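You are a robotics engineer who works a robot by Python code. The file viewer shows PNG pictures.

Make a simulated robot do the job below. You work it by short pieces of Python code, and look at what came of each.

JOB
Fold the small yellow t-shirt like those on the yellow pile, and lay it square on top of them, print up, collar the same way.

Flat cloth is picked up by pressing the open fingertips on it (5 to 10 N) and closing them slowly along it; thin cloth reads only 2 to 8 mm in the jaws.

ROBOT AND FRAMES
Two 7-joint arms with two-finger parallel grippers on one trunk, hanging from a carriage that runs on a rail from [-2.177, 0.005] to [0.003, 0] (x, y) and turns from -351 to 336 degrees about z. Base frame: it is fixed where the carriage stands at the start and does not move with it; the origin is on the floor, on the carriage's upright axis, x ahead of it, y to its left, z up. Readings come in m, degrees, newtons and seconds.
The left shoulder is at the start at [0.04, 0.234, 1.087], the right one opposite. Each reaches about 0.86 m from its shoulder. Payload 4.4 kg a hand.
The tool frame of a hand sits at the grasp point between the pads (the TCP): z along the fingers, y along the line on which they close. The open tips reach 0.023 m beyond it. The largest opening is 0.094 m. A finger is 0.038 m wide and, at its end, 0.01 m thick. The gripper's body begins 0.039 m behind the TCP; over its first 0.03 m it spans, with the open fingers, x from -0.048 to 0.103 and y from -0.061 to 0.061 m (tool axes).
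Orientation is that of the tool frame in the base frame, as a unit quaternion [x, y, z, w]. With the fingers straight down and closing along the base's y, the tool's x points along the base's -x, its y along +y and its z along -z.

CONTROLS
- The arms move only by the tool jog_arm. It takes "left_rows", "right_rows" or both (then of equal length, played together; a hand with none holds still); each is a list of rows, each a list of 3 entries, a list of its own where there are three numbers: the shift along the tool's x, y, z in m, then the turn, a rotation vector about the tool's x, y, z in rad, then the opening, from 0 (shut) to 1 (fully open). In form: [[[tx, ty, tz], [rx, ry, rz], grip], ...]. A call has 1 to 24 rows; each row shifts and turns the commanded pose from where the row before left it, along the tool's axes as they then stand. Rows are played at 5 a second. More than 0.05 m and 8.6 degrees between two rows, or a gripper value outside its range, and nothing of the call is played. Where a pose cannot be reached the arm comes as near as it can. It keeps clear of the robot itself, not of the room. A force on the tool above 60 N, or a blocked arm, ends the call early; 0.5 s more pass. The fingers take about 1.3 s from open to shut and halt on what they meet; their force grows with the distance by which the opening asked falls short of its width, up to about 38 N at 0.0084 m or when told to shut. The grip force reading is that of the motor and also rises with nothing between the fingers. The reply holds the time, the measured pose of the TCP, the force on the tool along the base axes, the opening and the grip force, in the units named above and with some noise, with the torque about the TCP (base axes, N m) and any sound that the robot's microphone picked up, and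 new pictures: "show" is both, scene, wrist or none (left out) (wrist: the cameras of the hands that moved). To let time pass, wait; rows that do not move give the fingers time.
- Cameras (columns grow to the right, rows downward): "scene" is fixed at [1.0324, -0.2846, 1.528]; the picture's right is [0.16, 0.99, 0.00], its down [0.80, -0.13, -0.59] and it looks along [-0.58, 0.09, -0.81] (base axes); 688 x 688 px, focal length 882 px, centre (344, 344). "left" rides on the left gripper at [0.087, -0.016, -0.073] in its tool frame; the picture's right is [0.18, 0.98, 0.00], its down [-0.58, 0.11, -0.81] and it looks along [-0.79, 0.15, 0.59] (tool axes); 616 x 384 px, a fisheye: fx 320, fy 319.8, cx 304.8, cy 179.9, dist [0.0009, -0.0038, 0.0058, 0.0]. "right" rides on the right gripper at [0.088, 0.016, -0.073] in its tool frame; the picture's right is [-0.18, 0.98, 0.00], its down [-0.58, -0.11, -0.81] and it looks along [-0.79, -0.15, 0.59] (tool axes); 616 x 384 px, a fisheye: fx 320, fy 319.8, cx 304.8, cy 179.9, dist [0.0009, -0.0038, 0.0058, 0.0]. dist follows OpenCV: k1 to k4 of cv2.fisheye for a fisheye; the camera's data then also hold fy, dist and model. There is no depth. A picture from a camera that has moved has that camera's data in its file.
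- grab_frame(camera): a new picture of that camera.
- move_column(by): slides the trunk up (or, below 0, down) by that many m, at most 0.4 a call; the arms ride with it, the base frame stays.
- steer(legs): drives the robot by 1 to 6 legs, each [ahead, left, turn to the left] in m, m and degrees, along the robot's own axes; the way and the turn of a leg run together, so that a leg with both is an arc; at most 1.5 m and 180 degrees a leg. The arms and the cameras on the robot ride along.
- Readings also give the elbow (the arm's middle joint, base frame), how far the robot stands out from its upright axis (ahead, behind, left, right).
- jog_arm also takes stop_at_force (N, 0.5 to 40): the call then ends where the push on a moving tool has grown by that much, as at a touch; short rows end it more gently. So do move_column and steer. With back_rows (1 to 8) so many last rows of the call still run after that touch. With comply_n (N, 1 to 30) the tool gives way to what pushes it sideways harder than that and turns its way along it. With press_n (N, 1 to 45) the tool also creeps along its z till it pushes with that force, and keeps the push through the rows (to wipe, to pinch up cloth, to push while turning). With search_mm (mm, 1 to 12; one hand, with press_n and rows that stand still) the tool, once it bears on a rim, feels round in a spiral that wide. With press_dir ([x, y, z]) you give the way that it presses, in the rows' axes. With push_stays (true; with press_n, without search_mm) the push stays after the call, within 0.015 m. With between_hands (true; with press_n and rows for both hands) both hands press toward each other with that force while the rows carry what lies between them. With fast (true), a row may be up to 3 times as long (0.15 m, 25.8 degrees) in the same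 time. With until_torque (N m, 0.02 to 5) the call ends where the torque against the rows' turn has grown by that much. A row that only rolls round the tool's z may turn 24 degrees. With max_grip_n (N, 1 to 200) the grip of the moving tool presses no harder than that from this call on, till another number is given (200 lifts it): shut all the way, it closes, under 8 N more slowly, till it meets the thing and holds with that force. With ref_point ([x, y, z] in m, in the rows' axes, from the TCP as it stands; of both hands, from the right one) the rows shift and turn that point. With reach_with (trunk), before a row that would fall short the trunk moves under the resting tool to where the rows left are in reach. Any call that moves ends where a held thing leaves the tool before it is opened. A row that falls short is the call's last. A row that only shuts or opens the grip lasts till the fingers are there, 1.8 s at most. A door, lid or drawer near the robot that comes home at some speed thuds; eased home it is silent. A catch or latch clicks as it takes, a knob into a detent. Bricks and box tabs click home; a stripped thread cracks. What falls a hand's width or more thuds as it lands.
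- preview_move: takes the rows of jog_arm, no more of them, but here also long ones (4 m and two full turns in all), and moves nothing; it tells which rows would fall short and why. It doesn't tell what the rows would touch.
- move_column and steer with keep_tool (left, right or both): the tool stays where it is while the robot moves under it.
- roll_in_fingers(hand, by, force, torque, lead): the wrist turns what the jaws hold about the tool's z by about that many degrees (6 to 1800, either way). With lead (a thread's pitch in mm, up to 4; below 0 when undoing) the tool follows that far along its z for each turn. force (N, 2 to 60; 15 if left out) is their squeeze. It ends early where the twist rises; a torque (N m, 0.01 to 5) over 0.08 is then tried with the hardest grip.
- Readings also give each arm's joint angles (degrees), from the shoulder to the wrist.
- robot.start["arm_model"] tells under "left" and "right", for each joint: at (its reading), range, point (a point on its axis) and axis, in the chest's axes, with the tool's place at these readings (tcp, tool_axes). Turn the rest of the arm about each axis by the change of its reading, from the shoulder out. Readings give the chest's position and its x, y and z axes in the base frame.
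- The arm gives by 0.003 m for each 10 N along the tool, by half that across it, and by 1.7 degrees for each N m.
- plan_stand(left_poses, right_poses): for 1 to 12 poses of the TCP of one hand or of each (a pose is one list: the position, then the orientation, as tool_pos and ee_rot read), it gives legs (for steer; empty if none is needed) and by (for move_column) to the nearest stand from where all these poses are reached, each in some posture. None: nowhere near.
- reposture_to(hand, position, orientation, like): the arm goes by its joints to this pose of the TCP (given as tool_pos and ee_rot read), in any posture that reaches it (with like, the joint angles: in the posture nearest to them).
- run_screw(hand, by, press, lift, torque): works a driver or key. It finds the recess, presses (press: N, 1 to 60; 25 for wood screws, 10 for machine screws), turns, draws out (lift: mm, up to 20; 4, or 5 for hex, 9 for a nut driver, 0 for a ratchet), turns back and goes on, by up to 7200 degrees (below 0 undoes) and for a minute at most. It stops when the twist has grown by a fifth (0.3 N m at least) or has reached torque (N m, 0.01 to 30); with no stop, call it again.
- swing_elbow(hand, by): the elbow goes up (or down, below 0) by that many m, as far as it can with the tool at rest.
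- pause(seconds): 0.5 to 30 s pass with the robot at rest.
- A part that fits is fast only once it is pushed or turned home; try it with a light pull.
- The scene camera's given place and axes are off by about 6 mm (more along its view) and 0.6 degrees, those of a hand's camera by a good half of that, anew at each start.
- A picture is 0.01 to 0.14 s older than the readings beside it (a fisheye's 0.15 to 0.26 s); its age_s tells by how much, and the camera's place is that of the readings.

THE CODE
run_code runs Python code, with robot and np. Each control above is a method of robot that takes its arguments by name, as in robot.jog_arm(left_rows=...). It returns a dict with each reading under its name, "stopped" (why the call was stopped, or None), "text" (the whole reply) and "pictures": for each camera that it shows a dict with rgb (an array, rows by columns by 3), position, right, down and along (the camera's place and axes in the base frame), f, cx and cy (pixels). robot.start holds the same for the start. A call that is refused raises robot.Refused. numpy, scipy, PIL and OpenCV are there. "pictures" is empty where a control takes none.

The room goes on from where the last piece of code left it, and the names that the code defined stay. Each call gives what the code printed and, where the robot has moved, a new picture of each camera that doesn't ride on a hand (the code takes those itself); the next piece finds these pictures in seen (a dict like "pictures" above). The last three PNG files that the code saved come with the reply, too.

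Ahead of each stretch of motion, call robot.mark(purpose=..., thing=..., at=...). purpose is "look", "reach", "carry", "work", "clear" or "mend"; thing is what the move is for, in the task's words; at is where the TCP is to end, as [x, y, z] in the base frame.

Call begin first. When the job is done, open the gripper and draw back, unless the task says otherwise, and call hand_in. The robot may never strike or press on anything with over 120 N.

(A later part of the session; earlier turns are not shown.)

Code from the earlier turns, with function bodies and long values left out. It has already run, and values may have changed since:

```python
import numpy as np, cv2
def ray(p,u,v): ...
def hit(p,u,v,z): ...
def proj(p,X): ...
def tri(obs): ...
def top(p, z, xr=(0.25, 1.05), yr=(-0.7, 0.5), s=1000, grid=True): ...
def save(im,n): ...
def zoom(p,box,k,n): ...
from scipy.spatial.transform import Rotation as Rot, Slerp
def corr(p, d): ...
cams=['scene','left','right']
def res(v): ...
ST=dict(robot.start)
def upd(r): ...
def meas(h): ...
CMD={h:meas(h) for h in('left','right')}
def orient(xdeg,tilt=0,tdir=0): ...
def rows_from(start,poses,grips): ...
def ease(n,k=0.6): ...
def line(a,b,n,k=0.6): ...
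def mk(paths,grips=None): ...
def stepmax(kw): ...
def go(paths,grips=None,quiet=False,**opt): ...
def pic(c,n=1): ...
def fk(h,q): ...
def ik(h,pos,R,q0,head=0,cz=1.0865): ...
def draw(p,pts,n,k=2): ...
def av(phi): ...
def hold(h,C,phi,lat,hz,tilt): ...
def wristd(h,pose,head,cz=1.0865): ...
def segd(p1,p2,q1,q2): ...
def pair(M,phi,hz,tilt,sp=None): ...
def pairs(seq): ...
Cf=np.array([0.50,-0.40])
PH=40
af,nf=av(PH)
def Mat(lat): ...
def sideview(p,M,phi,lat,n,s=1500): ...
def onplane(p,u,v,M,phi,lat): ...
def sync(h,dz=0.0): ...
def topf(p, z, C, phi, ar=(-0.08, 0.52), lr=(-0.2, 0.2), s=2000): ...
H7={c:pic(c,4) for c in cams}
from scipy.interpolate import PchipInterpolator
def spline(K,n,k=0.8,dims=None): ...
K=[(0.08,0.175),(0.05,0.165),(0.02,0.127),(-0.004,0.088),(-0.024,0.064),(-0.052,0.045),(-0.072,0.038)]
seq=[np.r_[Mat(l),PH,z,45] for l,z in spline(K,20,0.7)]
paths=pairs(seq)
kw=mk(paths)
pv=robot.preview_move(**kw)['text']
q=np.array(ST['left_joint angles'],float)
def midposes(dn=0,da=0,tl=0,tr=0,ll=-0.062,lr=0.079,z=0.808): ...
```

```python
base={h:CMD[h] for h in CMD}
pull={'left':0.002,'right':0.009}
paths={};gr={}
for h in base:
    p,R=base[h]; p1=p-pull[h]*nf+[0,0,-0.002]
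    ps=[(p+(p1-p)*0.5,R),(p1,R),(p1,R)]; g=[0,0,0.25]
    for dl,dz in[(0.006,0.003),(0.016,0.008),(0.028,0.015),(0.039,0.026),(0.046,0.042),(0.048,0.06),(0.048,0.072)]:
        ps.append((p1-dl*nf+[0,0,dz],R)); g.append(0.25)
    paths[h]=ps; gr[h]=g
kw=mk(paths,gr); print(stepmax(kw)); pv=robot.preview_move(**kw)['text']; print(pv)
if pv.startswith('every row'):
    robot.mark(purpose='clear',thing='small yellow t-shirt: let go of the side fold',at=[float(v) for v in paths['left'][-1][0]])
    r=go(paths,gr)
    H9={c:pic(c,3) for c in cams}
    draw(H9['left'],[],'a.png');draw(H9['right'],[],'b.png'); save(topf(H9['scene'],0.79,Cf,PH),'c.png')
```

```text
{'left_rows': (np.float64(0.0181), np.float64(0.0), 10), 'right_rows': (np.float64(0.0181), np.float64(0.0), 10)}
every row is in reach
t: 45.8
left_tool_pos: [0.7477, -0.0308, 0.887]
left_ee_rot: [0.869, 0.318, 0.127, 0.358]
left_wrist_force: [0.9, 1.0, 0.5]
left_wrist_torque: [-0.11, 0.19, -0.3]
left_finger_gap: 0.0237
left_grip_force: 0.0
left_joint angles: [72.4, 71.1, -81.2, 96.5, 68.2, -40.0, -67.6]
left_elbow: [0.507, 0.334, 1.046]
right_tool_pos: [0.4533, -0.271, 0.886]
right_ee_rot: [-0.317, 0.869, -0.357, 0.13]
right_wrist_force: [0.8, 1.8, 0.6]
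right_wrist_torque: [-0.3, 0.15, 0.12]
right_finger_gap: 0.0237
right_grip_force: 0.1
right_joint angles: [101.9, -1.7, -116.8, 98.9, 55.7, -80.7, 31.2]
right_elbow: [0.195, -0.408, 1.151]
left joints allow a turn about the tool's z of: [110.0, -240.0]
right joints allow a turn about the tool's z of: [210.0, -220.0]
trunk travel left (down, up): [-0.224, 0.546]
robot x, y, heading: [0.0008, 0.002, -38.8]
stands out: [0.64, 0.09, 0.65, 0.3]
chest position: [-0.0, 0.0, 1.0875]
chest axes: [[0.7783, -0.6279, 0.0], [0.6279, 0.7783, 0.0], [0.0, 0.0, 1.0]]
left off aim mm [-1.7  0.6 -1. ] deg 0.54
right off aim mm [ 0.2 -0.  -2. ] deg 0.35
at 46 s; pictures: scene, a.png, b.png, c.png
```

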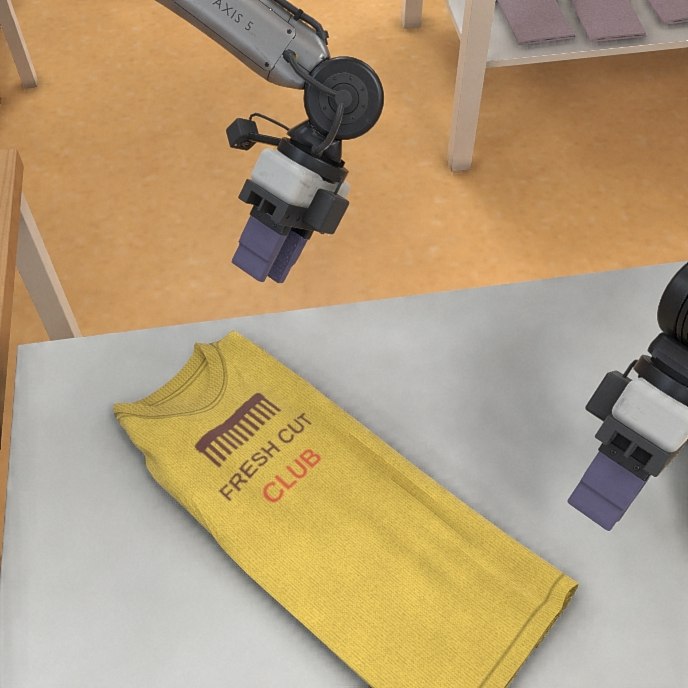

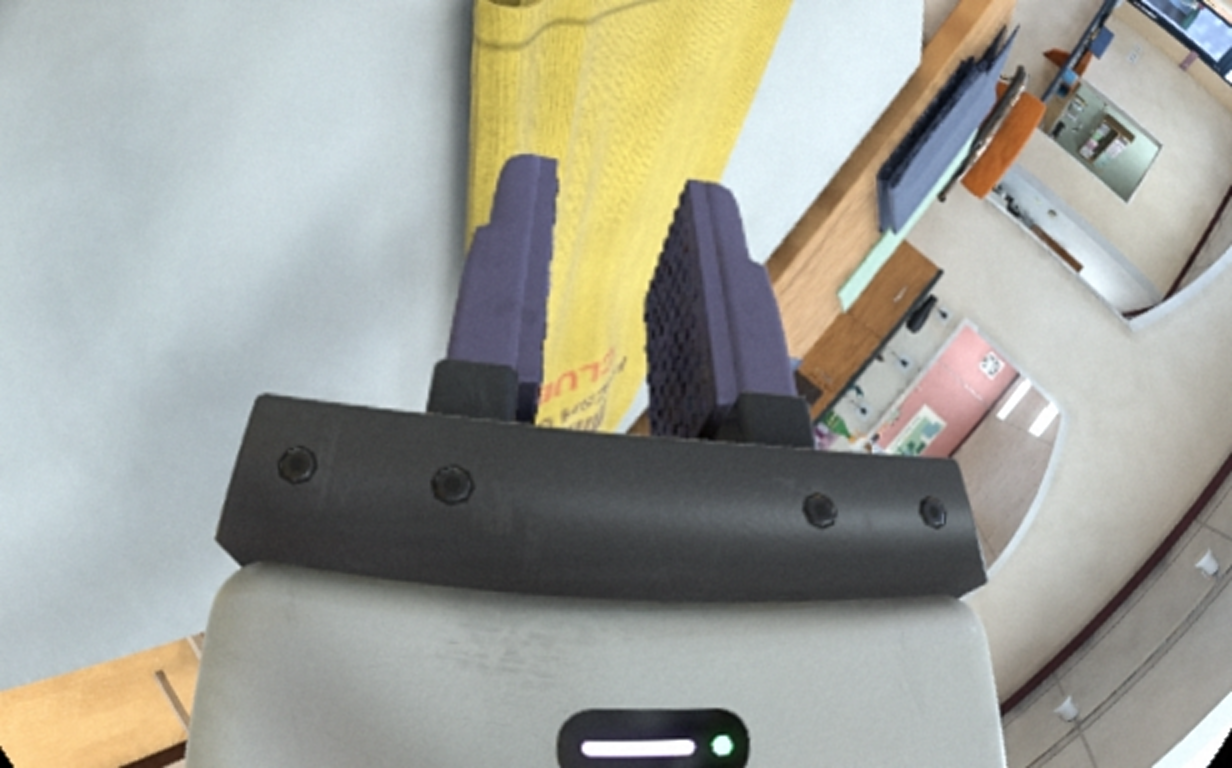

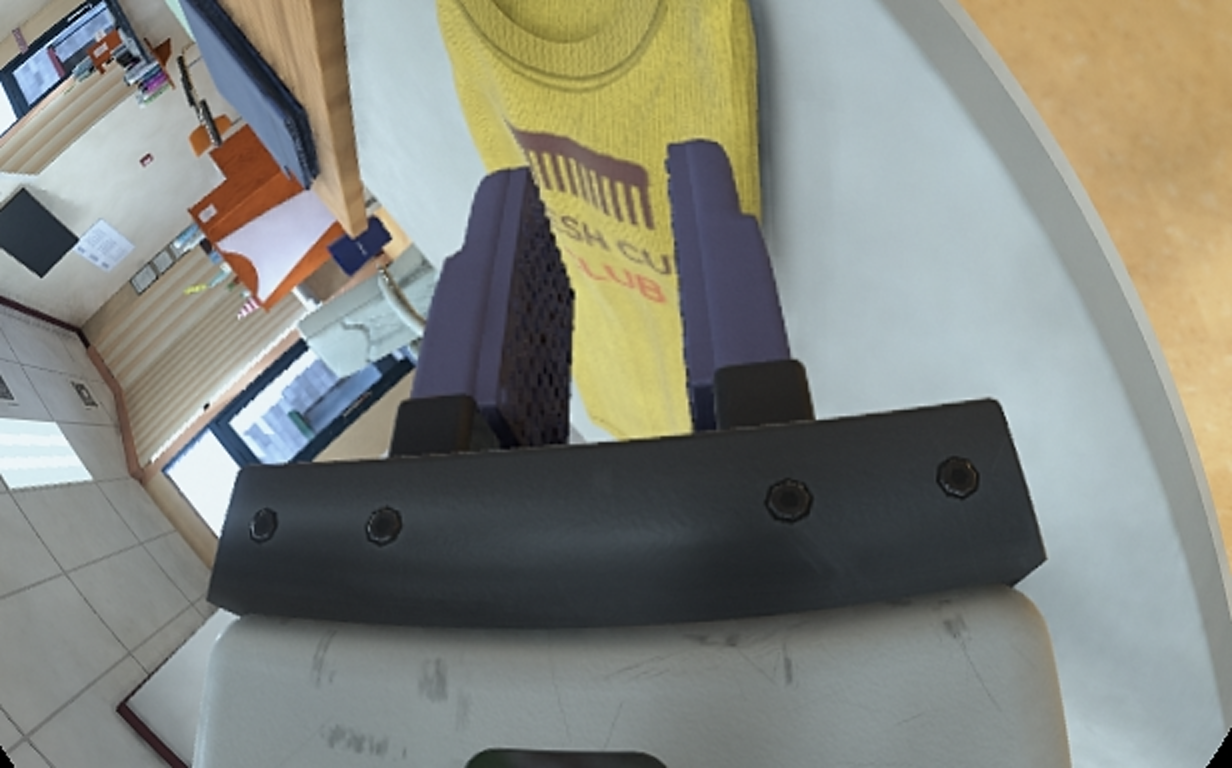

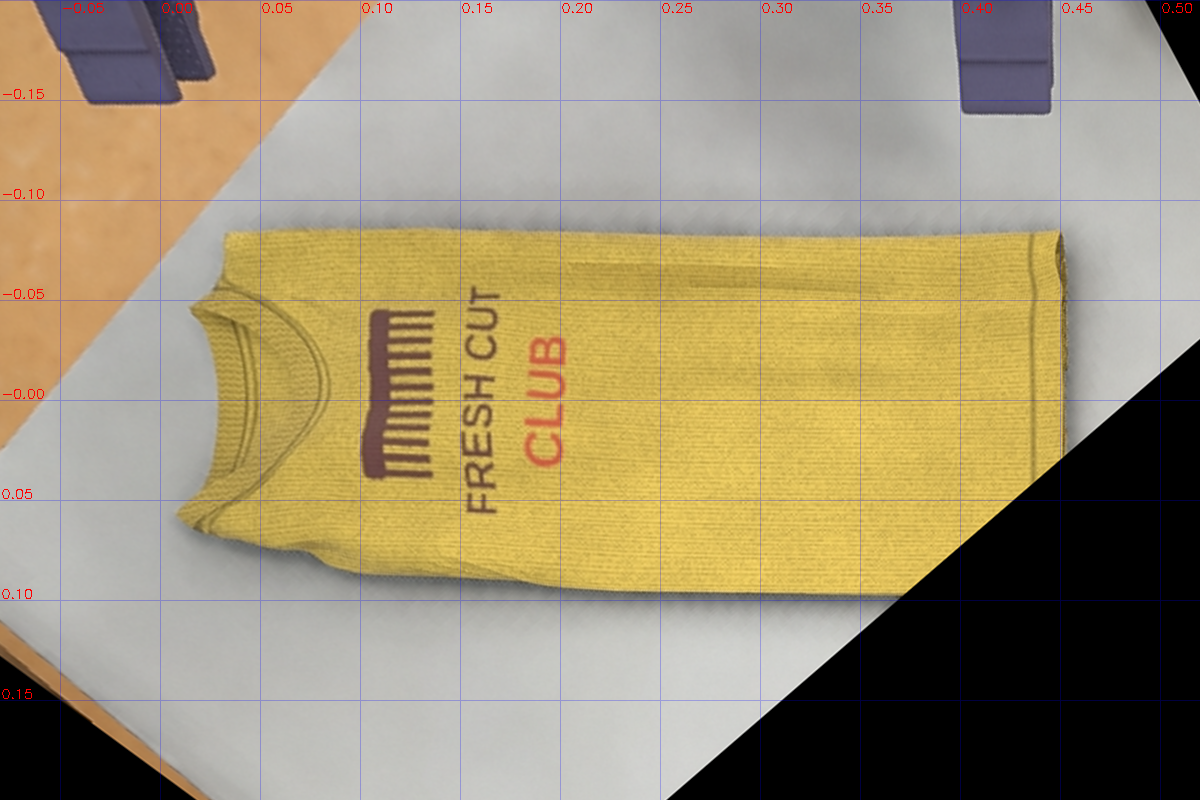

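```python
def midposes(tl,tr,ll=-0.062,lr=0.072,z=0.809,al=0.228):
    o={}
    for h,l,sg,t in(('left',ll,-1,tl),('right',lr,1,tr)):
        # the middle of the fingertips, not the TCP, lands on the aim
        o[h]=(np.r_[Cf,z]+al*af+(l-0.023*np.sin(np.radians(t)))*nf,orient(PH-90*sg,t,PH-90))
    return o
for tl,tr in[(0,0),(6,6),(8,5),(10,6),(10,10),(12,8)]:
    o=midposes(tl,tr)
    best=min((max(wristd(h,o[h],hd,0.98) for h in o),hd) for hd in np.arange(-25,15,0.5))
    hd=best[1]; iks={h:ik(h,*o[h],[85,0,-95,40,85,-80,10] if h=='left' else [88,30,-112,40,100,-72,-100],hd,0.98) for h in o}
    L,Rr=iks['left'][2],iks['right'][2]
    print(tl,tr,np.round(best,3),[(np.round(v[0]).tolist(),round(float(v[1]),4)) for v in iks.values()],round(segd(L[3],L[5],Rr[3],Rr[5]),3))
    try:
        ps=robot.plan_stand(left_poses=[[*map(float,o['left'][0]),*map(float,o['left'][1].as_quat())]],right_poses=[[*map(float,o['right'][0]),*map(float,o['right'][1].as_quat())]]); print('   ',ps['text'])
    except Exception as e: print('   ',e)
```

```text
0 0 [ 0.714 -7.   ] [([89.0, -21.0, -89.0, 4.0, 88.0, -88.0, -10.0], 0.0365), ([90.0, 1.0, -106.0, 6.0, 106.0, -87.0, -133.0], 0.0093)] 0.132
    legs: None
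by: None
6 6 [ 0.698 -6.5  ] [([89.0, -19.0, -90.0, 26.0, 89.0, -83.0, 1.0], 0.0002), ([93.0, 9.0, -108.0, 24.0, 102.0, -82.0, -122.0], 0.0001)] 0.107
    legs: None
by: None
8 5 [ 0.696 -5.5  ] [([89.0, -18.0, -90.0, 28.0, 89.0, -81.0, 2.0], 0.0002), ([93.0, 11.0, -108.0, 26.0, 103.0, -82.0, -121.0], 0.0001)] 0.116
    legs: None
by: None
10 6 [ 0.691 -5.   ] [([89.0, -17.0, -90.0, 32.0, 88.0, -79.0, 4.0], 0.0001), ([94.0, 13.0, -109.0, 31.0, 102.0, -81.0, -118.0], 0.0002)] 0.122
    legs: None
by: None
10 10 [ 0.687 -6.   ] [([89.0, -14.0, -90.0, 35.0, 88.0, -79.0, 6.0], 0.0), ([95.0, 13.0, -110.0, 35.0, 99.0, -79.0, -115.0], 0.0001)] 0.115
    legs: None
by: None
12 8 [ 0.686 -4.5  ] [([89.0, -15.0, -90.0, 36.0, 88.0, -77.0, 6.0], 0.0001), ([95.0, 16.0, -110.0, 36.0, 100.0, -80.0, -115.0], 0.0)] 0.126
    legs: None
by: None
at 46 s; pictures: scene
```

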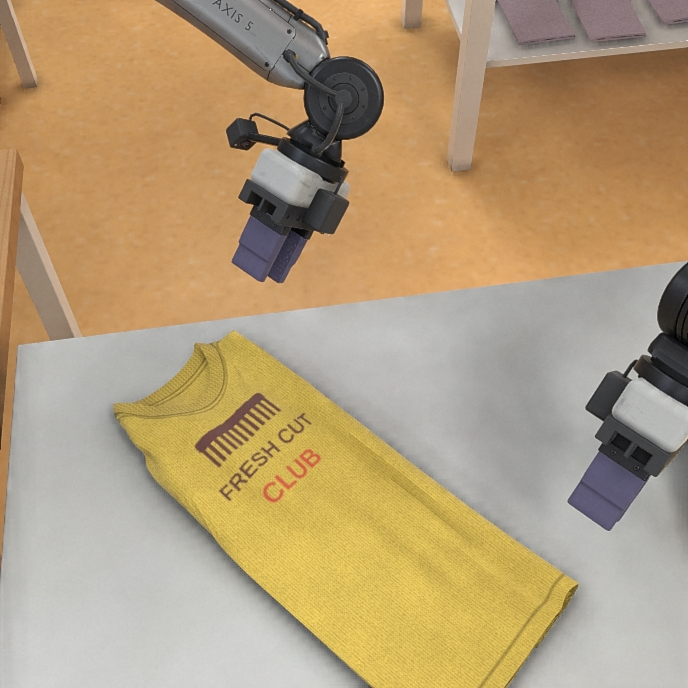

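```python
def pl(o):
    kw={h+'_poses':[[*map(float,o[h][0]),*map(float,o[h][1].as_quat())]] for h in o}
    try: return robot.plan_stand(**kw)['text'].replace('\n',' ')
    except Exception as e: return str(e)
o=midposes(10,8)
print('left only',pl({'left':o['left']})); print('right only',pl({'right':o['right']}))
for tl,tr in[(15,12),(20,15),(25,25),(30,25)]: print(tl,tr,pl(midposes(tl,tr)))
for d in(0.03,0.06,0.1):
    o=midposes(0,0); o={h:(o[h][0]+d*np.array([-0.94,0.34,0]),o[h][1]) for h in o}; print('nearer',d,pl(o))
o=midposes(0,0,-0.06,0.06,0.809,0.06); print('shoulders',pl(o))
```

```text
left only legs: [] by: 0.0
right only legs: [[0.0, 0.0, 90.0]] by: 0.0
15 12 legs: None by: None
20 15 legs: None by: None
25 25 legs: None by: None
30 25 legs: None by: None
nearer 0.03 legs: None by: None
nearer 0.06 legs: None by: None
nearer 0.1 legs: [[0.0, 0.0, 30.0]] by: -0.1
shoulders legs: None by: None
at 46 s; pictures: scene
```

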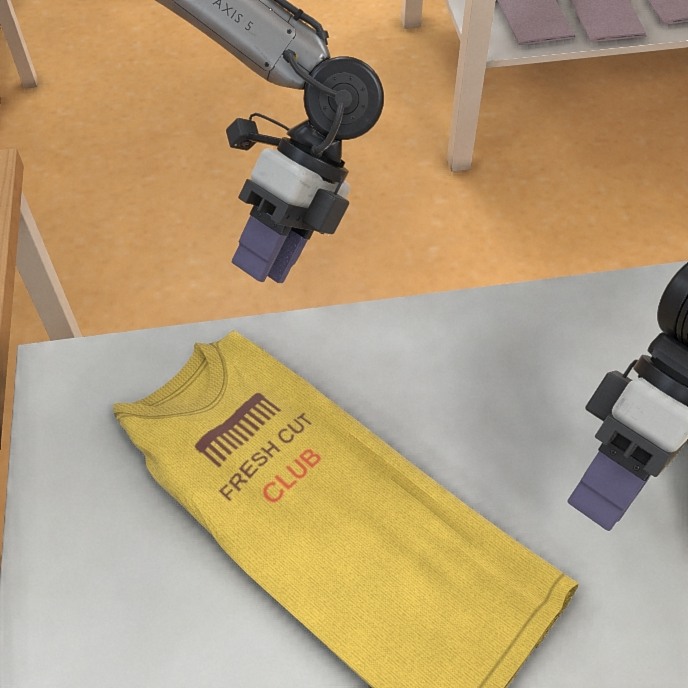

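```python
HEAD=-38.9; CZ=1.0866
def rel(o,head,cz):
    Rz=Rot.from_euler('z',HEAD-head,degrees=True)
    return {h:(Rz.apply(o[h][0])+[0,0,CZ-cz],Rz*o[h][1]) for h in o}
def pv_rel(oseq,head,cz,n=8):
    paths={h:[] for h in oseq[0]}; cur=dict(CMD)
    for o in oseq:
        q=rel(o,head,cz)
        for h in q: paths[h]+=line(cur[h],q[h],n,0); cur[h]=q[h]
    return robot.preview_move(**mk(paths))['text']
for tl,tr,hd in[(6,6,-6.5),(8,5,-5.5),(10,6,-5),(12,8,-4.5),(12,8,-6),(12,8,-3),(16,12,-4.5)]:
    o=midposes(tl,tr); up={h:(o[h][0]+[-0.04,0,0.05],o[h][1]) for h in o}
    print(tl,tr,hd,pv_rel([up,o],hd,0.98,10))
```

```text
6 6 -6.5 every row is in reach
8 5 -5.5 every row is in reach
10 6 -5 every row is in reach
12 8 -4.5 every row is in reach
12 8 -6 every row is in reach
12 8 -3 every row is in reach
16 12 -4.5 every row is in reach
at 46 s; pictures: scene
```

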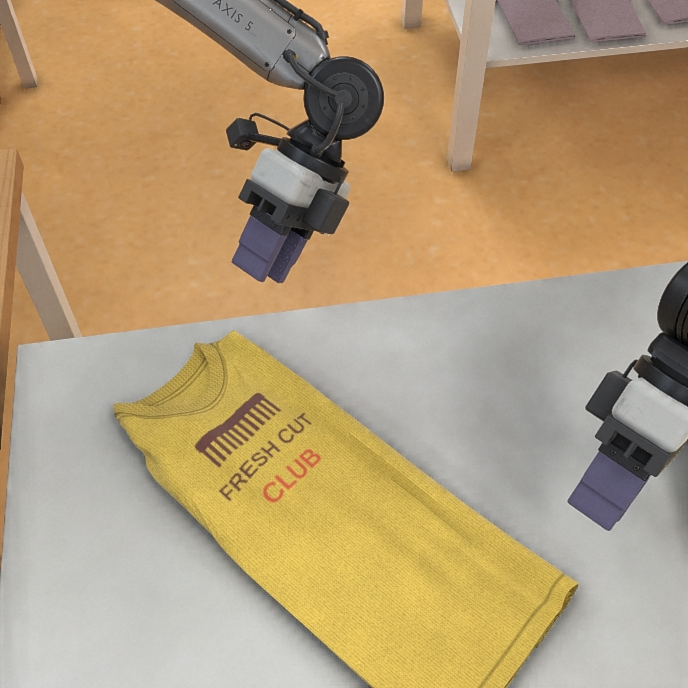

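```python
for tl,tr,hd,ll,lr in[(0,0,-7,-0.062,0.072),(3,3,-7,-0.062,0.072),(10,7,-5.5,-0.052,0.072),(10,7,-5.5,-0.042,0.072),(10,7,-5.5,-0.03,0.072),(10,7,-5.5,-0.01,0.072),(10,7,-8,-0.062,0.072),(10,7,-3,-0.062,0.072)]:
    o=midposes(tl,tr,ll,lr); up={h:(o[h][0]+[-0.04,0,0.05],o[h][1]) for h in o}
    print(tl,tr,hd,ll,lr,pv_rel([up,o],hd,0.98,10)[:420]); print()
```

```text
0 0 -7 -0.062 0.072 left hand would fall short: row 17, 18, 19, 20 (row 17: joint 2 at its end (1 is at the shoulder); short by 0.005 m and 0.0 degrees; no clear posture reaches the last pose from here; it does with the tool turned by [-18.0, -24.0, 0.0] degrees about the base axes; with reach_with the robot looks for a place from which the rows are in reach)
right hand would fall short: row 18, 19, 20 (row 18: the arm is stretched; sho

3 3 -7 -0.062 0.072 right hand would fall short: row 20 (row 20: the arm is stretched; short by 0.006 m and 0.0 degrees; no clear posture reaches the last pose from here; it does with the tool turned by [4.0, -30.0, 2.0] degrees about the base axes; with reach_with the robot looks for a place from which the rows are in reach)

10 7 -5.5 -0.052 0.072 every row is in reach

10 7 -5.5 -0.042 0.072 left hand would fall short: row 19, 20 (row 19: joint 2 at its end (1 is at the shoulder); short by 0.007 m and 0.0 degrees; no clear posture reaches the last pose from here; it does with the tool turned by [-19.0, -23.0, 4.0] degrees about the base axes; with reach_with the robot looks for a place from which the rows are in reach)

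10 7 -5.5 -0.03 0.072 left hand would fall short: row 15, 16, 17, 18, 19, 20 (row 15: joint 2 at its end (1 is at the shoulder); short by 0.007 m and 0.0 degrees; no clear posture reaches the last pose from here; it does with the tool turned by [-30.0, -4.0, 0.0] degrees about the base axes; with reach_with the robot looks for a place from which the rows are in reach)

10 7 -5.5 -0.01 0.072 left hand would fall short: row 10, 11, 12, 13, 14, 15, 16, 17, 18, 19, 20 (row 10: joint 2 at its end (1 is at the shoulder); short by 0.012 m and 1.0 degrees; no clear posture reaches the last pose from here; with reach_with the robot looks for a place from which the rows are in reach)

10 7 -8 -0.062 0.072 every row is in reach

10 7 -3 -0.062 0.072 every row is in reach
at 46 s; pictures: scene
```

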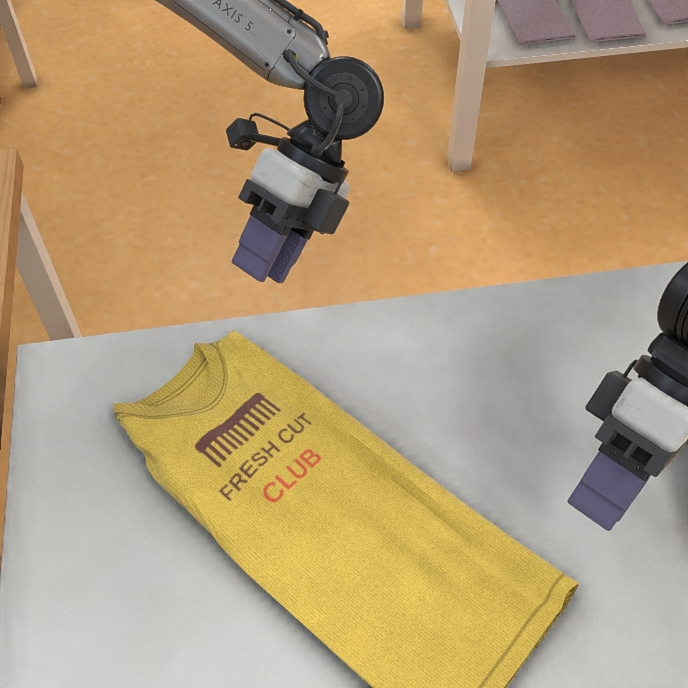

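```python
MID=midposes(10,7)
way={'left':(np.array([0.645,-0.11,0.945]),MID['left'][1]),'right':(np.array([0.545,-0.345,0.945]),MID['right'][1])}
paths={h:line(CMD[h],way[h],16,0.5) for h in way}
g=np.linspace(0.25,0.745,11)[1:].tolist()+[0.745]*6
kw=mk(paths,{'left':g,'right':g}); print(stepmax(kw)); pv=robot.preview_move(**kw)['text']; print(pv)
if pv.startswith('every row'):
    robot.mark(purpose='reach',thing='small yellow t-shirt, middle line for the half fold',at=[float(v) for v in MID['left'][0]])
    r=go(paths,{'left':g,'right':g},quiet=True); print(r['stopped'])
    r=upd(robot.steer(legs=[[0,0,33]],keep_tool='both')); print(r['text'])
    for h in CMD:
        m=meas(h); print(h,np.round((m[0]-CMD[h][0])*1000,1),np.degrees((m[1]*CMD[h][1].inv()).as_rotvec()))
```

```text
{'left_rows': (np.float64(0.0114), np.float64(7.6), 16), 'right_rows': (np.float64(0.0105), np.float64(7.7), 16)}
every row is in reach
left off aim mm [-2.2 -0.8 -0.5] deg 0.43
right off aim mm [-0.6  0.6 -2.6] deg 0.26
None
t: 54.7
left_tool_pos: [0.6429, -0.1155, 0.9438]
left_ee_rot: [0.424, 0.902, -0.036, 0.075]
left_wrist_force: [0.1, -0.2, -0.1]
left_wrist_torque: [-0.27, 0.05, -0.15]
left_finger_gap: 0.0701
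left_grip_force: 0.1
left_joint angles: [85.8, 2.0, -77.8, 56.5, 78.3, -88.1, 9.4]
left_elbow: [0.436, 0.169, 1.066]
right_tool_pos: [0.5416, -0.3497, 0.9422]
right_ee_rot: [0.904, -0.424, 0.056, 0.023]
right_wrist_force: [1.7, 2.4, 0.6]
right_wrist_torque: [-0.44, 0.0, -0.03]
right_finger_gap: 0.0697
right_grip_force: 0.1
right_joint angles: [109.2, 44.6, -115.9, 94.0, 95.9, -76.9, -89.7]
right_elbow: [0.26, -0.509, 1.168]
trunk travel left (down, up): [-0.224, 0.546]
robot x, y, heading: [0.0003, -0.0009, -6.5]
stands out: [0.7, 0.09, 0.3, 0.56]
chest position: [-0.0, -0.0001, 1.0866]
chest axes: [[0.9938, -0.1112, 0.0], [0.1112, 0.9938, -0.0001], [0.0, 0.0001, 1.0]]
left [-2.1 -5.5 -1.2] [ 0.30212975  0.35213448 -0.36002311]
right [-3.4 -4.7 -2.8] [ 0.26967481 -0.21519836 -0.23497207]
at 55 s; pictures: scene
```

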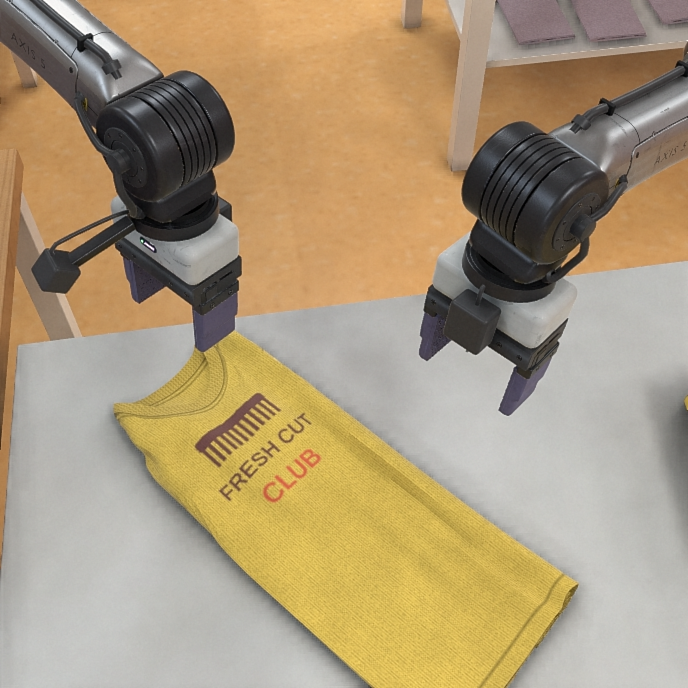

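```python
dR=Rot.from_euler('z',-0.45,degrees=True)
for h in CMD: CMD[h]=(dR.apply(CMD[h][0]),dR*CMD[h][1])
HEAD=-6.4
ab={h:(np.r_[MID[h][0][:2],0.95]-(0.012*nf if h=='left' else 0),MID[h][1]) for h in MID}
paths={h:line(CMD[h],ab[h],12,0.9) for h in ab}
kw=mk(paths); print(stepmax(kw)); pv=robot.preview_move(**kw)['text']; print(pv)
if pv.startswith('every row'):
    r=go(paths,quiet=True); print(r['stopped'],r['left_wrist_force'],r['right_wrist_force'])
    if not r['stopped']:
        z0=ST['chest position'][2]
        r=upd(robot.move_column(by=-0.10)); print(r['text'])
        for h in CMD: CMD[h]=(CMD[h][0]+[0,0,-0.10],CMD[h][1]); print(h,np.round((meas(h)[0]-CMD[h][0])*1000,1))
        H10={c:pic(c,2) for c in cams}
        pts=[np.r_[Cf,0.787]+0.228*af+l*nf for l in(-0.083,-0.062,0.072,0.095)]
        draw(H10['left'],pts,'a.png');draw(H10['right'],pts,'b.png')
```

```text
{'left_rows': (np.float64(0.0101), np.float64(0.1), 12), 'right_rows': (np.float64(0.0227), np.float64(0.1), 12)}
every row is in reach
left off aim mm [-0.6 -0.4 -1.5] deg 0.39
right off aim mm [-1.4  0.5 -2.2] deg 0.49
None [0.5, 0.5, 0.2] [-0.4, 0.3, 1.9]
t: 59.3
left_tool_pos: [0.6237, -0.194, 0.85]
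left_ee_rot: [0.42, 0.904, -0.036, 0.076]
left_wrist_force: [-0.4, -1.2, 1.9]
left_wrist_torque: [0.2, 0.1, -0.04]
left_finger_gap: 0.0701
left_grip_force: 0.1
left_joint angles: [87.1, -10.5, -77.7, 43.7, 77.1, -87.2, 9.7]
left_elbow: [0.415, 0.091, 0.977]
right_tool_pos: [0.7182, -0.3064, 0.8487]
right_ee_rot: [0.906, -0.42, 0.054, 0.023]
right_wrist_force: [0.8, 0.8, 2.3]
right_wrist_torque: [-0.38, 0.02, -0.2]
right_finger_gap: 0.0697
right_grip_force: 0.0
right_joint angles: [96.0, 10.7, -109.3, 28.5, 103.1, -83.2, -119.8]
right_elbow: [0.379, -0.319, 1.018]
trunk travel left (down, up): [-0.124, 0.646]
robot x, y, heading: [0.0003, -0.0008, -6.5]
stands out: [0.82, 0.09, 0.3, 0.35]
chest position: [0.0003, -0.0001, 0.9891]
chest axes: [[0.9938, -0.1112, 0.0003], [0.1112, 0.9938, -0.0001], [-0.0002, 0.0001, 1.0]]
left [-0.8 -0.3  0. ]
right [-0.9  0.1 -1.3]
at 59 s; pictures: scene, a.png, b.png
```

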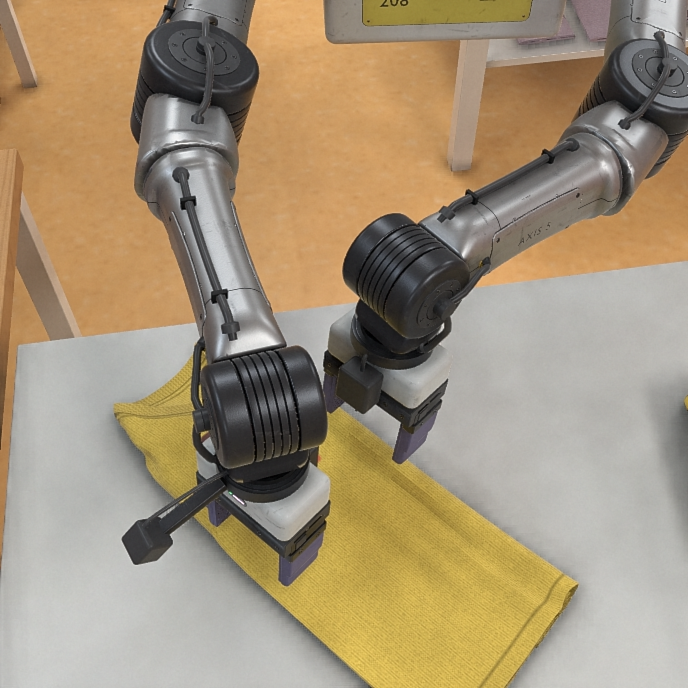

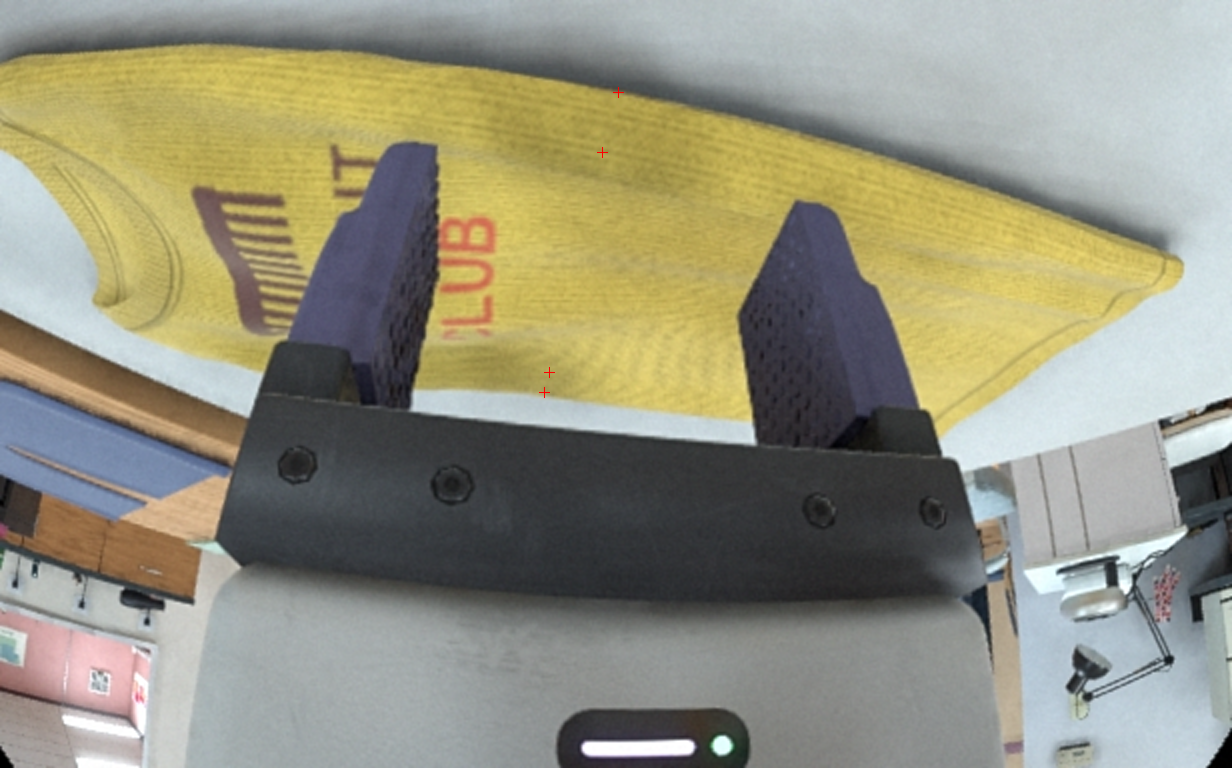

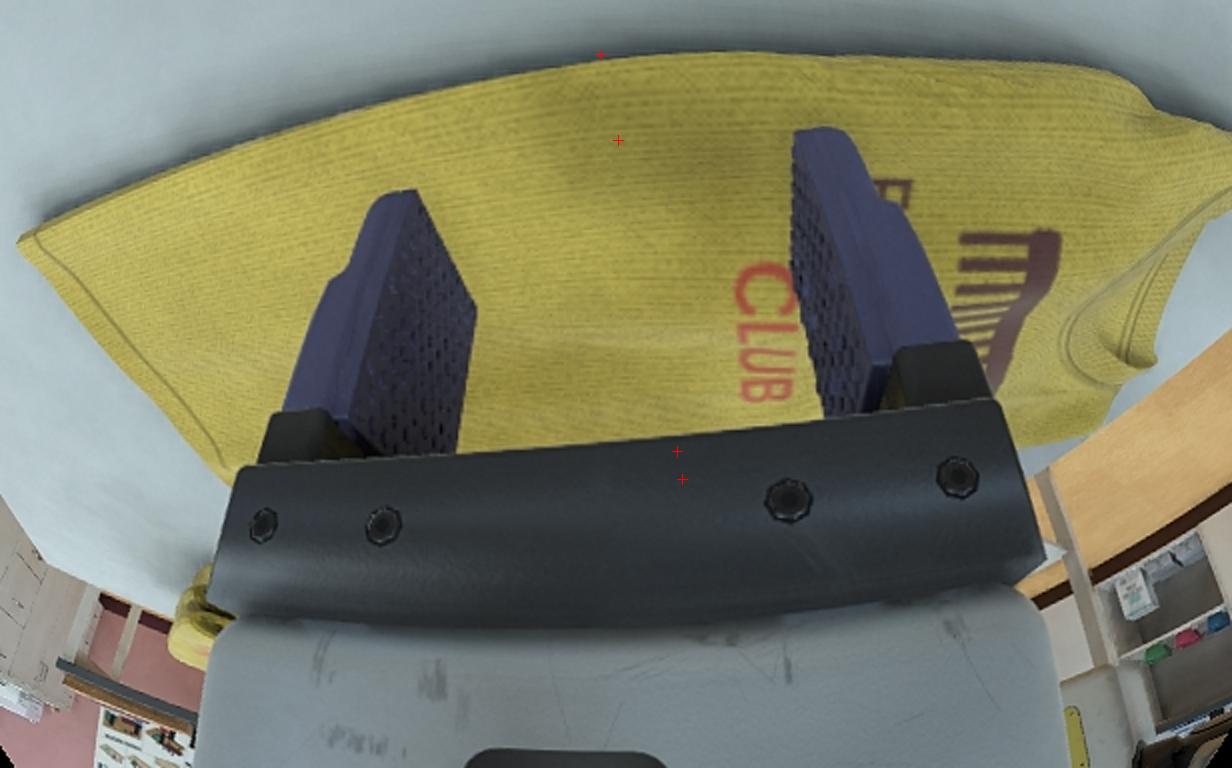

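```python
MID=midposes(10,7,ll=-0.061,lr=0.071,z=0.812,al=0.2265)
paths={h:line(CMD[h],MID[h],5,1) for h in MID}
print(robot.preview_move(**mk(paths))['text'])
r=go(paths,quiet=True); print(r['left_wrist_force'],r['right_wrist_force'],r['stopped'])
r=go({h:[CMD[h]]*6 for h in MID},press_n=9)
H11={c:pic(c) for c in cams}
draw(H11['left'],[],'a.png');draw(H11['right'],[],'b.png')
```

```text
every row is in reach
left off aim mm [-0.4 -0.4 -0.2] deg 0.27
right off aim mm [-0.1  0.5 -1.7] deg 0.44
[-1.0, -0.4, 4.4] [0.0, 1.4, 1.6] None
t: 62.2
left_tool_pos: [0.6318, -0.2062, 0.8092]
left_ee_rot: [0.421, 0.903, -0.036, 0.077]
left_wrist_force: [0.1, 0.5, 9.7]
left_mean force: [-0.34, -0.02, 6.43]
left_wrist_torque: [0.12, 0.12, -0.07]
left_finger_gap: 0.0699
left_grip_force: 0.0
left_joint angles: [84.2, -14.7, -78.4, 35.2, 75.1, -83.3, 5.4]
left_elbow: [0.403, 0.065, 0.96]
right_tool_pos: [0.7176, -0.3067, 0.8084]
right_ee_rot: [0.906, -0.42, 0.053, 0.023]
right_wrist_force: [-0.9, 2.3, 8.5]
right_mean force: [-0.58, 1.7, 6.49]
right_wrist_torque: [-0.16, 0.13, -0.09]
right_finger_gap: 0.0697
right_grip_force: 0.1
right_joint angles: [92.6, 11.2, -108.5, 29.4, 101.3, -80.2, -118.9]
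right_elbow: [0.38, -0.322, 0.996]
left joints allow a turn about the tool's z of: [170.0, -150.0]
right joints allow a turn about the tool's z of: [290.0, -50.0]
trunk travel left (down, up): [-0.124, 0.646]
robot x, y, heading: [0.0003, -0.0008, -6.5]
stands out: [0.82, 0.09, 0.3, 0.35]
chest position: [0.001, -0.0003, 0.9892]
chest axes: [[0.9938, -0.1111, 0.0009], [0.1111, 0.9938, -0.0002], [-0.0008, 0.0003, 1.0]]
left off aim mm [ 0.1 -1.6 -2.8] deg 0.25
right off aim mm [ 0.3 -0.  -3.6] deg 0.49
at 62 s; pictures: scene, a.png, b.png
```

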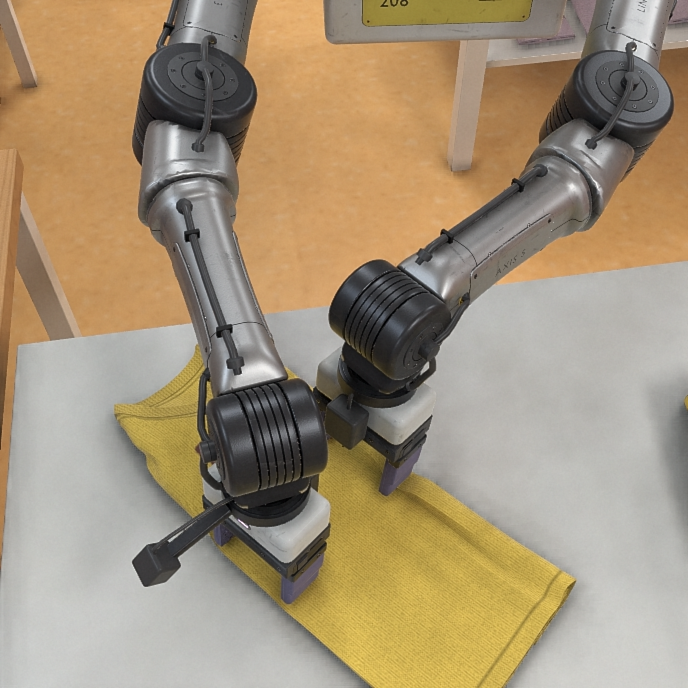

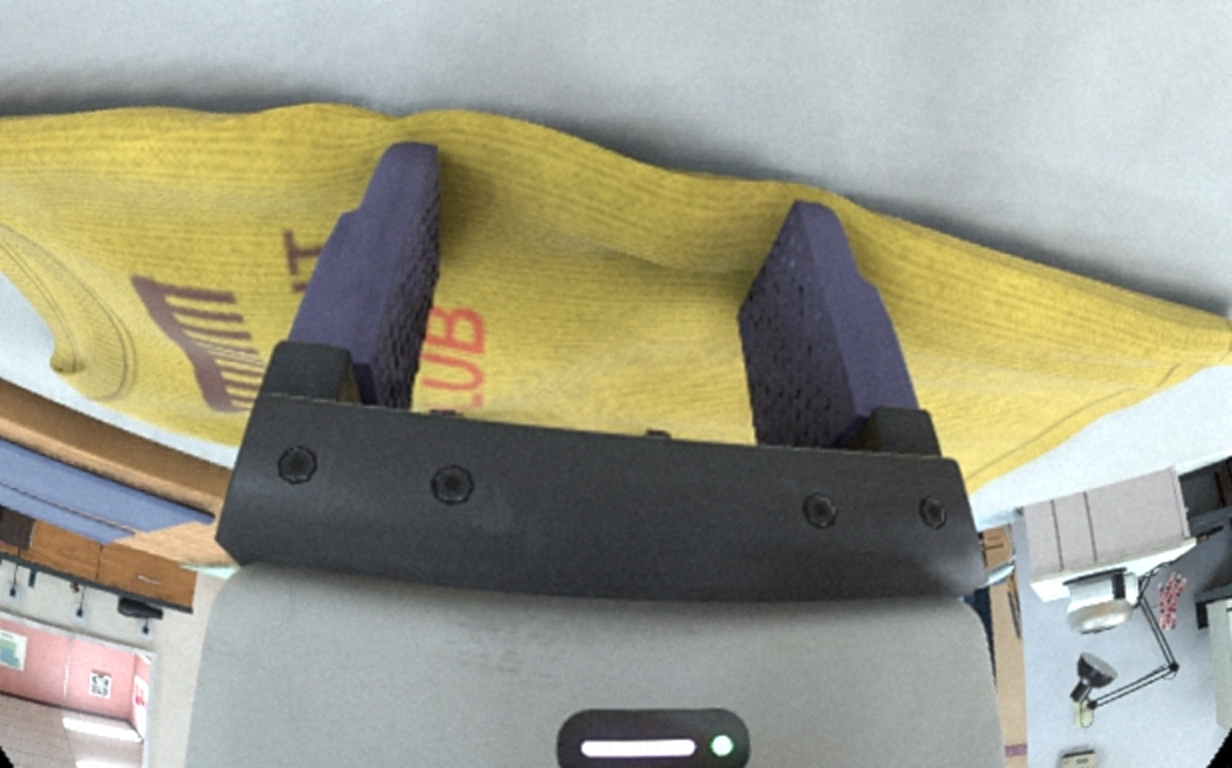

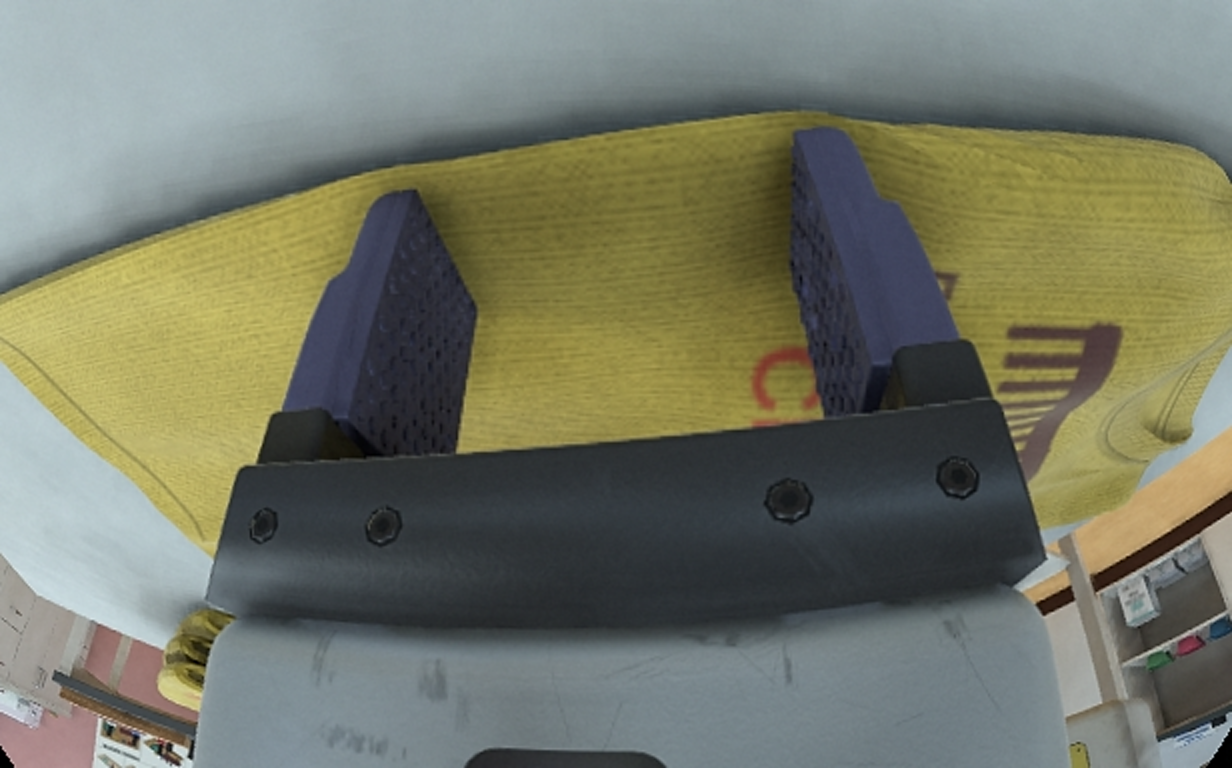

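```python
robot.mark(purpose='work',thing='small yellow t-shirt: pinch up the middle line',at=[float(v) for v in MID['left'][0]])
g=np.linspace(0.745,0.12,9)[1:].tolist()+[0,0]
r=go({h:[CMD[h]]*10 for h in MID},{'left':g,'right':g},press_n=9)
H12={c:pic(c) for c in cams}
draw(H12['left'],[],'a.png');draw(H12['right'],[],'b.png')
```

```text
t: 66.5
left_tool_pos: [0.6325, -0.207, 0.8089]
left_ee_rot: [0.422, 0.902, -0.039, 0.078]
left_wrist_force: [0.5, -0.2, 10.9]
left_mean force: [-0.85, -0.48, 9.01]
left_wrist_torque: [-0.1, 0.0, 0.0]
left_finger_gap: 0.008
left_grip_force: 24.0
left_joint angles: [84.0, -14.6, -78.1, 35.2, 75.0, -83.1, 5.1]
left_elbow: [0.403, 0.066, 0.959]
right_tool_pos: [0.7187, -0.3071, 0.8093]
right_ee_rot: [0.905, -0.422, 0.055, 0.022]
right_wrist_force: [-0.1, 0.5, 8.6]
right_mean force: [-0.42, 1.22, 8.98]
right_wrist_torque: [0.03, 0.06, 0.0]
right_finger_gap: 0.0078
right_grip_force: 26.4
right_joint angles: [92.6, 11.3, -108.2, 29.6, 101.0, -80.1, -118.6]
right_elbow: [0.38, -0.323, 0.996]
left joints allow a turn about the tool's z of: [170.0, -150.0]
right joints allow a turn about the tool's z of: [290.0, -50.0]
trunk travel left (down, up): [-0.124, 0.646]
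robot x, y, heading: [0.0003, -0.0008, -6.5]
stands out: [0.82, 0.09, 0.3, 0.35]
chest position: [0.0015, -0.0006, 0.9891]
chest axes: [[0.9938, -0.1111, 0.0012], [0.1111, 0.9938, -0.0004], [-0.0011, 0.0005, 1.0]]
left off aim mm [ 0.8 -2.4 -3.1] deg 0.31
right off aim mm [ 1.4 -0.4 -2.7] deg 0.44
at 66 s; pictures: scene, a.png, b.png
```

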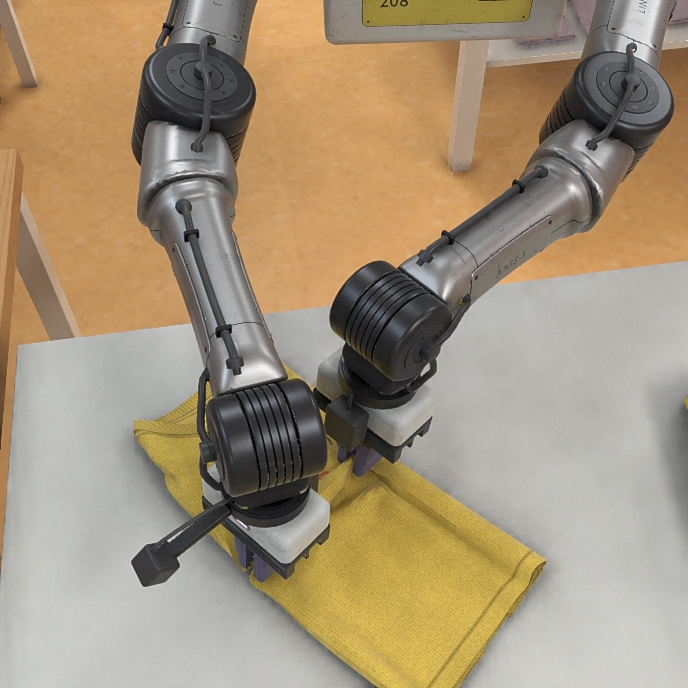

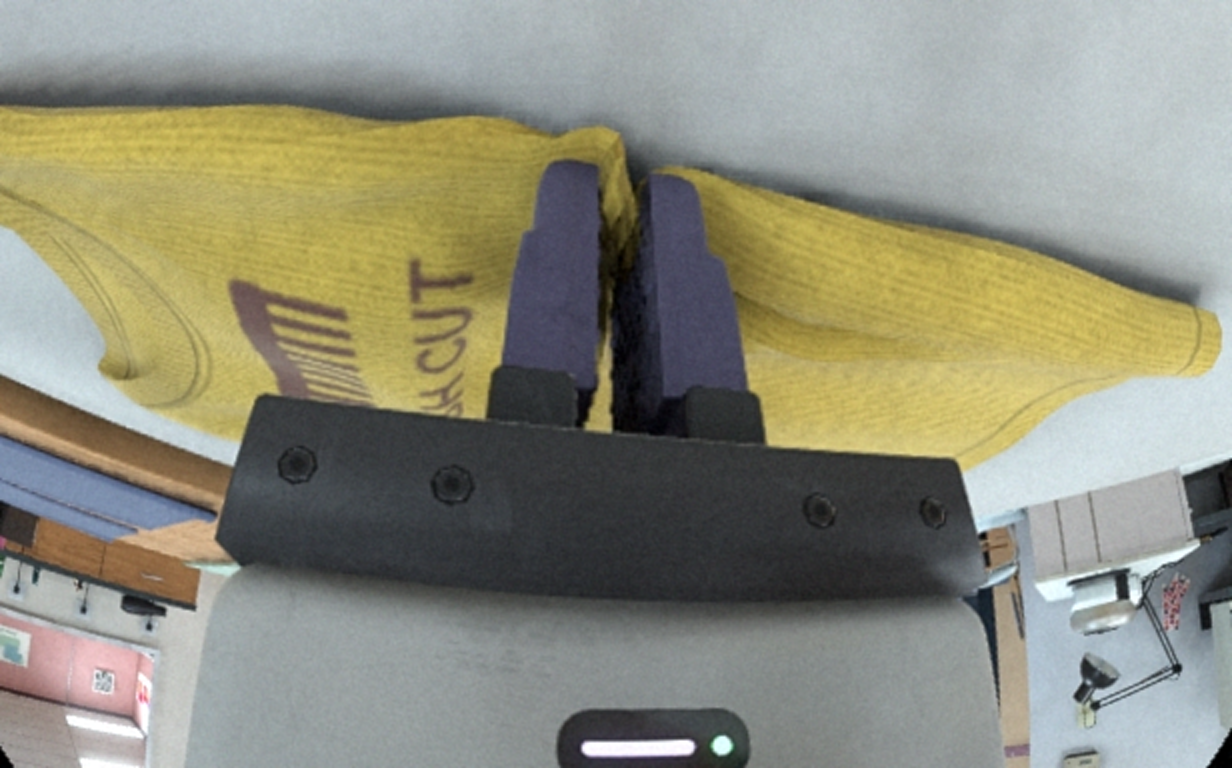

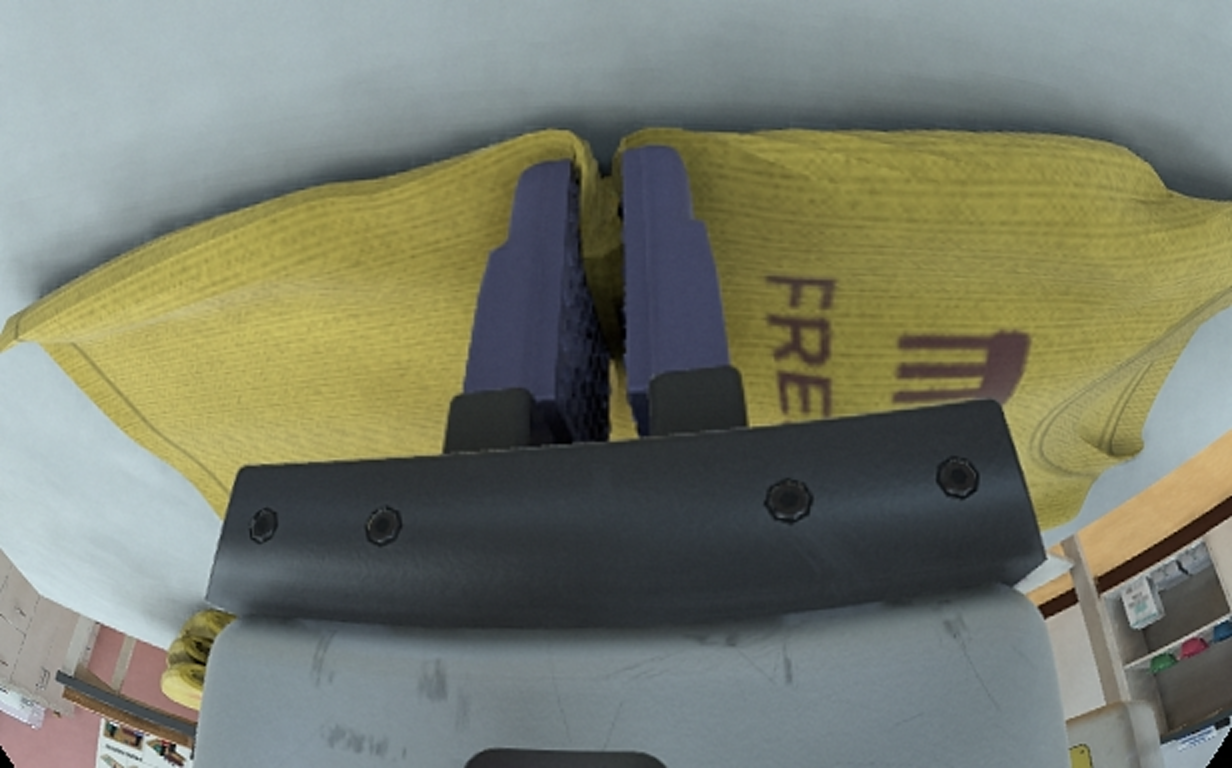

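```python
robot.mark(purpose='work',thing='small yellow t-shirt: lift the middle line to fold it in half',at=[float(MID['left'][0][0]),float(MID['left'][0][1]),0.95])
r=upd(robot.move_column(by=0.14)); print(r['text'])
for h in CMD:
    m=meas(h); CMD[h]=(np.r_[CMD[h][0][:2],m[0][2]+0.0015],CMD[h][1]); print(h,np.round((m[0]-CMD[h][0])*1000,1))
H13={c:pic(c) for c in cams}
draw(H13['left'],[],'a.png');draw(H13['right'],[],'b.png')
```

```text
t: 68.7
left_tool_pos: [0.6308, -0.2058, 0.944]
left_ee_rot: [0.422, 0.903, -0.037, 0.076]
left_wrist_force: [-1.3, 0.3, 0.1]
left_wrist_torque: [-0.1, -0.21, 0.04]
left_finger_gap: 0.0078
left_grip_force: 23.4
left_joint angles: [83.7, -14.8, -77.8, 34.8, 74.5, -83.1, 5.0]
left_elbow: [0.402, 0.065, 1.096]
right_tool_pos: [0.7165, -0.3061, 0.9438]
right_ee_rot: [0.905, -0.422, 0.054, 0.023]
right_wrist_force: [0.2, 0.8, 2.0]
right_wrist_torque: [-0.22, -0.07, -0.05]
right_finger_gap: 0.007
right_grip_force: 23.4
right_joint angles: [92.2, 11.3, -107.6, 29.6, 100.1, -80.0, -118.4]
right_elbow: [0.38, -0.323, 1.133]
trunk travel left (down, up): [-0.264, 0.506]
robot x, y, heading: [0.0003, -0.0008, -6.5]
stands out: [0.81, 0.09, 0.3, 0.35]
chest position: [-0.0004, 0.0002, 1.1281]
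chest axes: [[0.9938, -0.1111, -0.0003], [0.1111, 0.9938, 0.0001], [0.0003, -0.0001, 1.0]]
left [-0.9 -1.2 -1.5]
right [-0.8  0.6 -1.5]
at 69 s; pictures: scene, a.png, b.png
```

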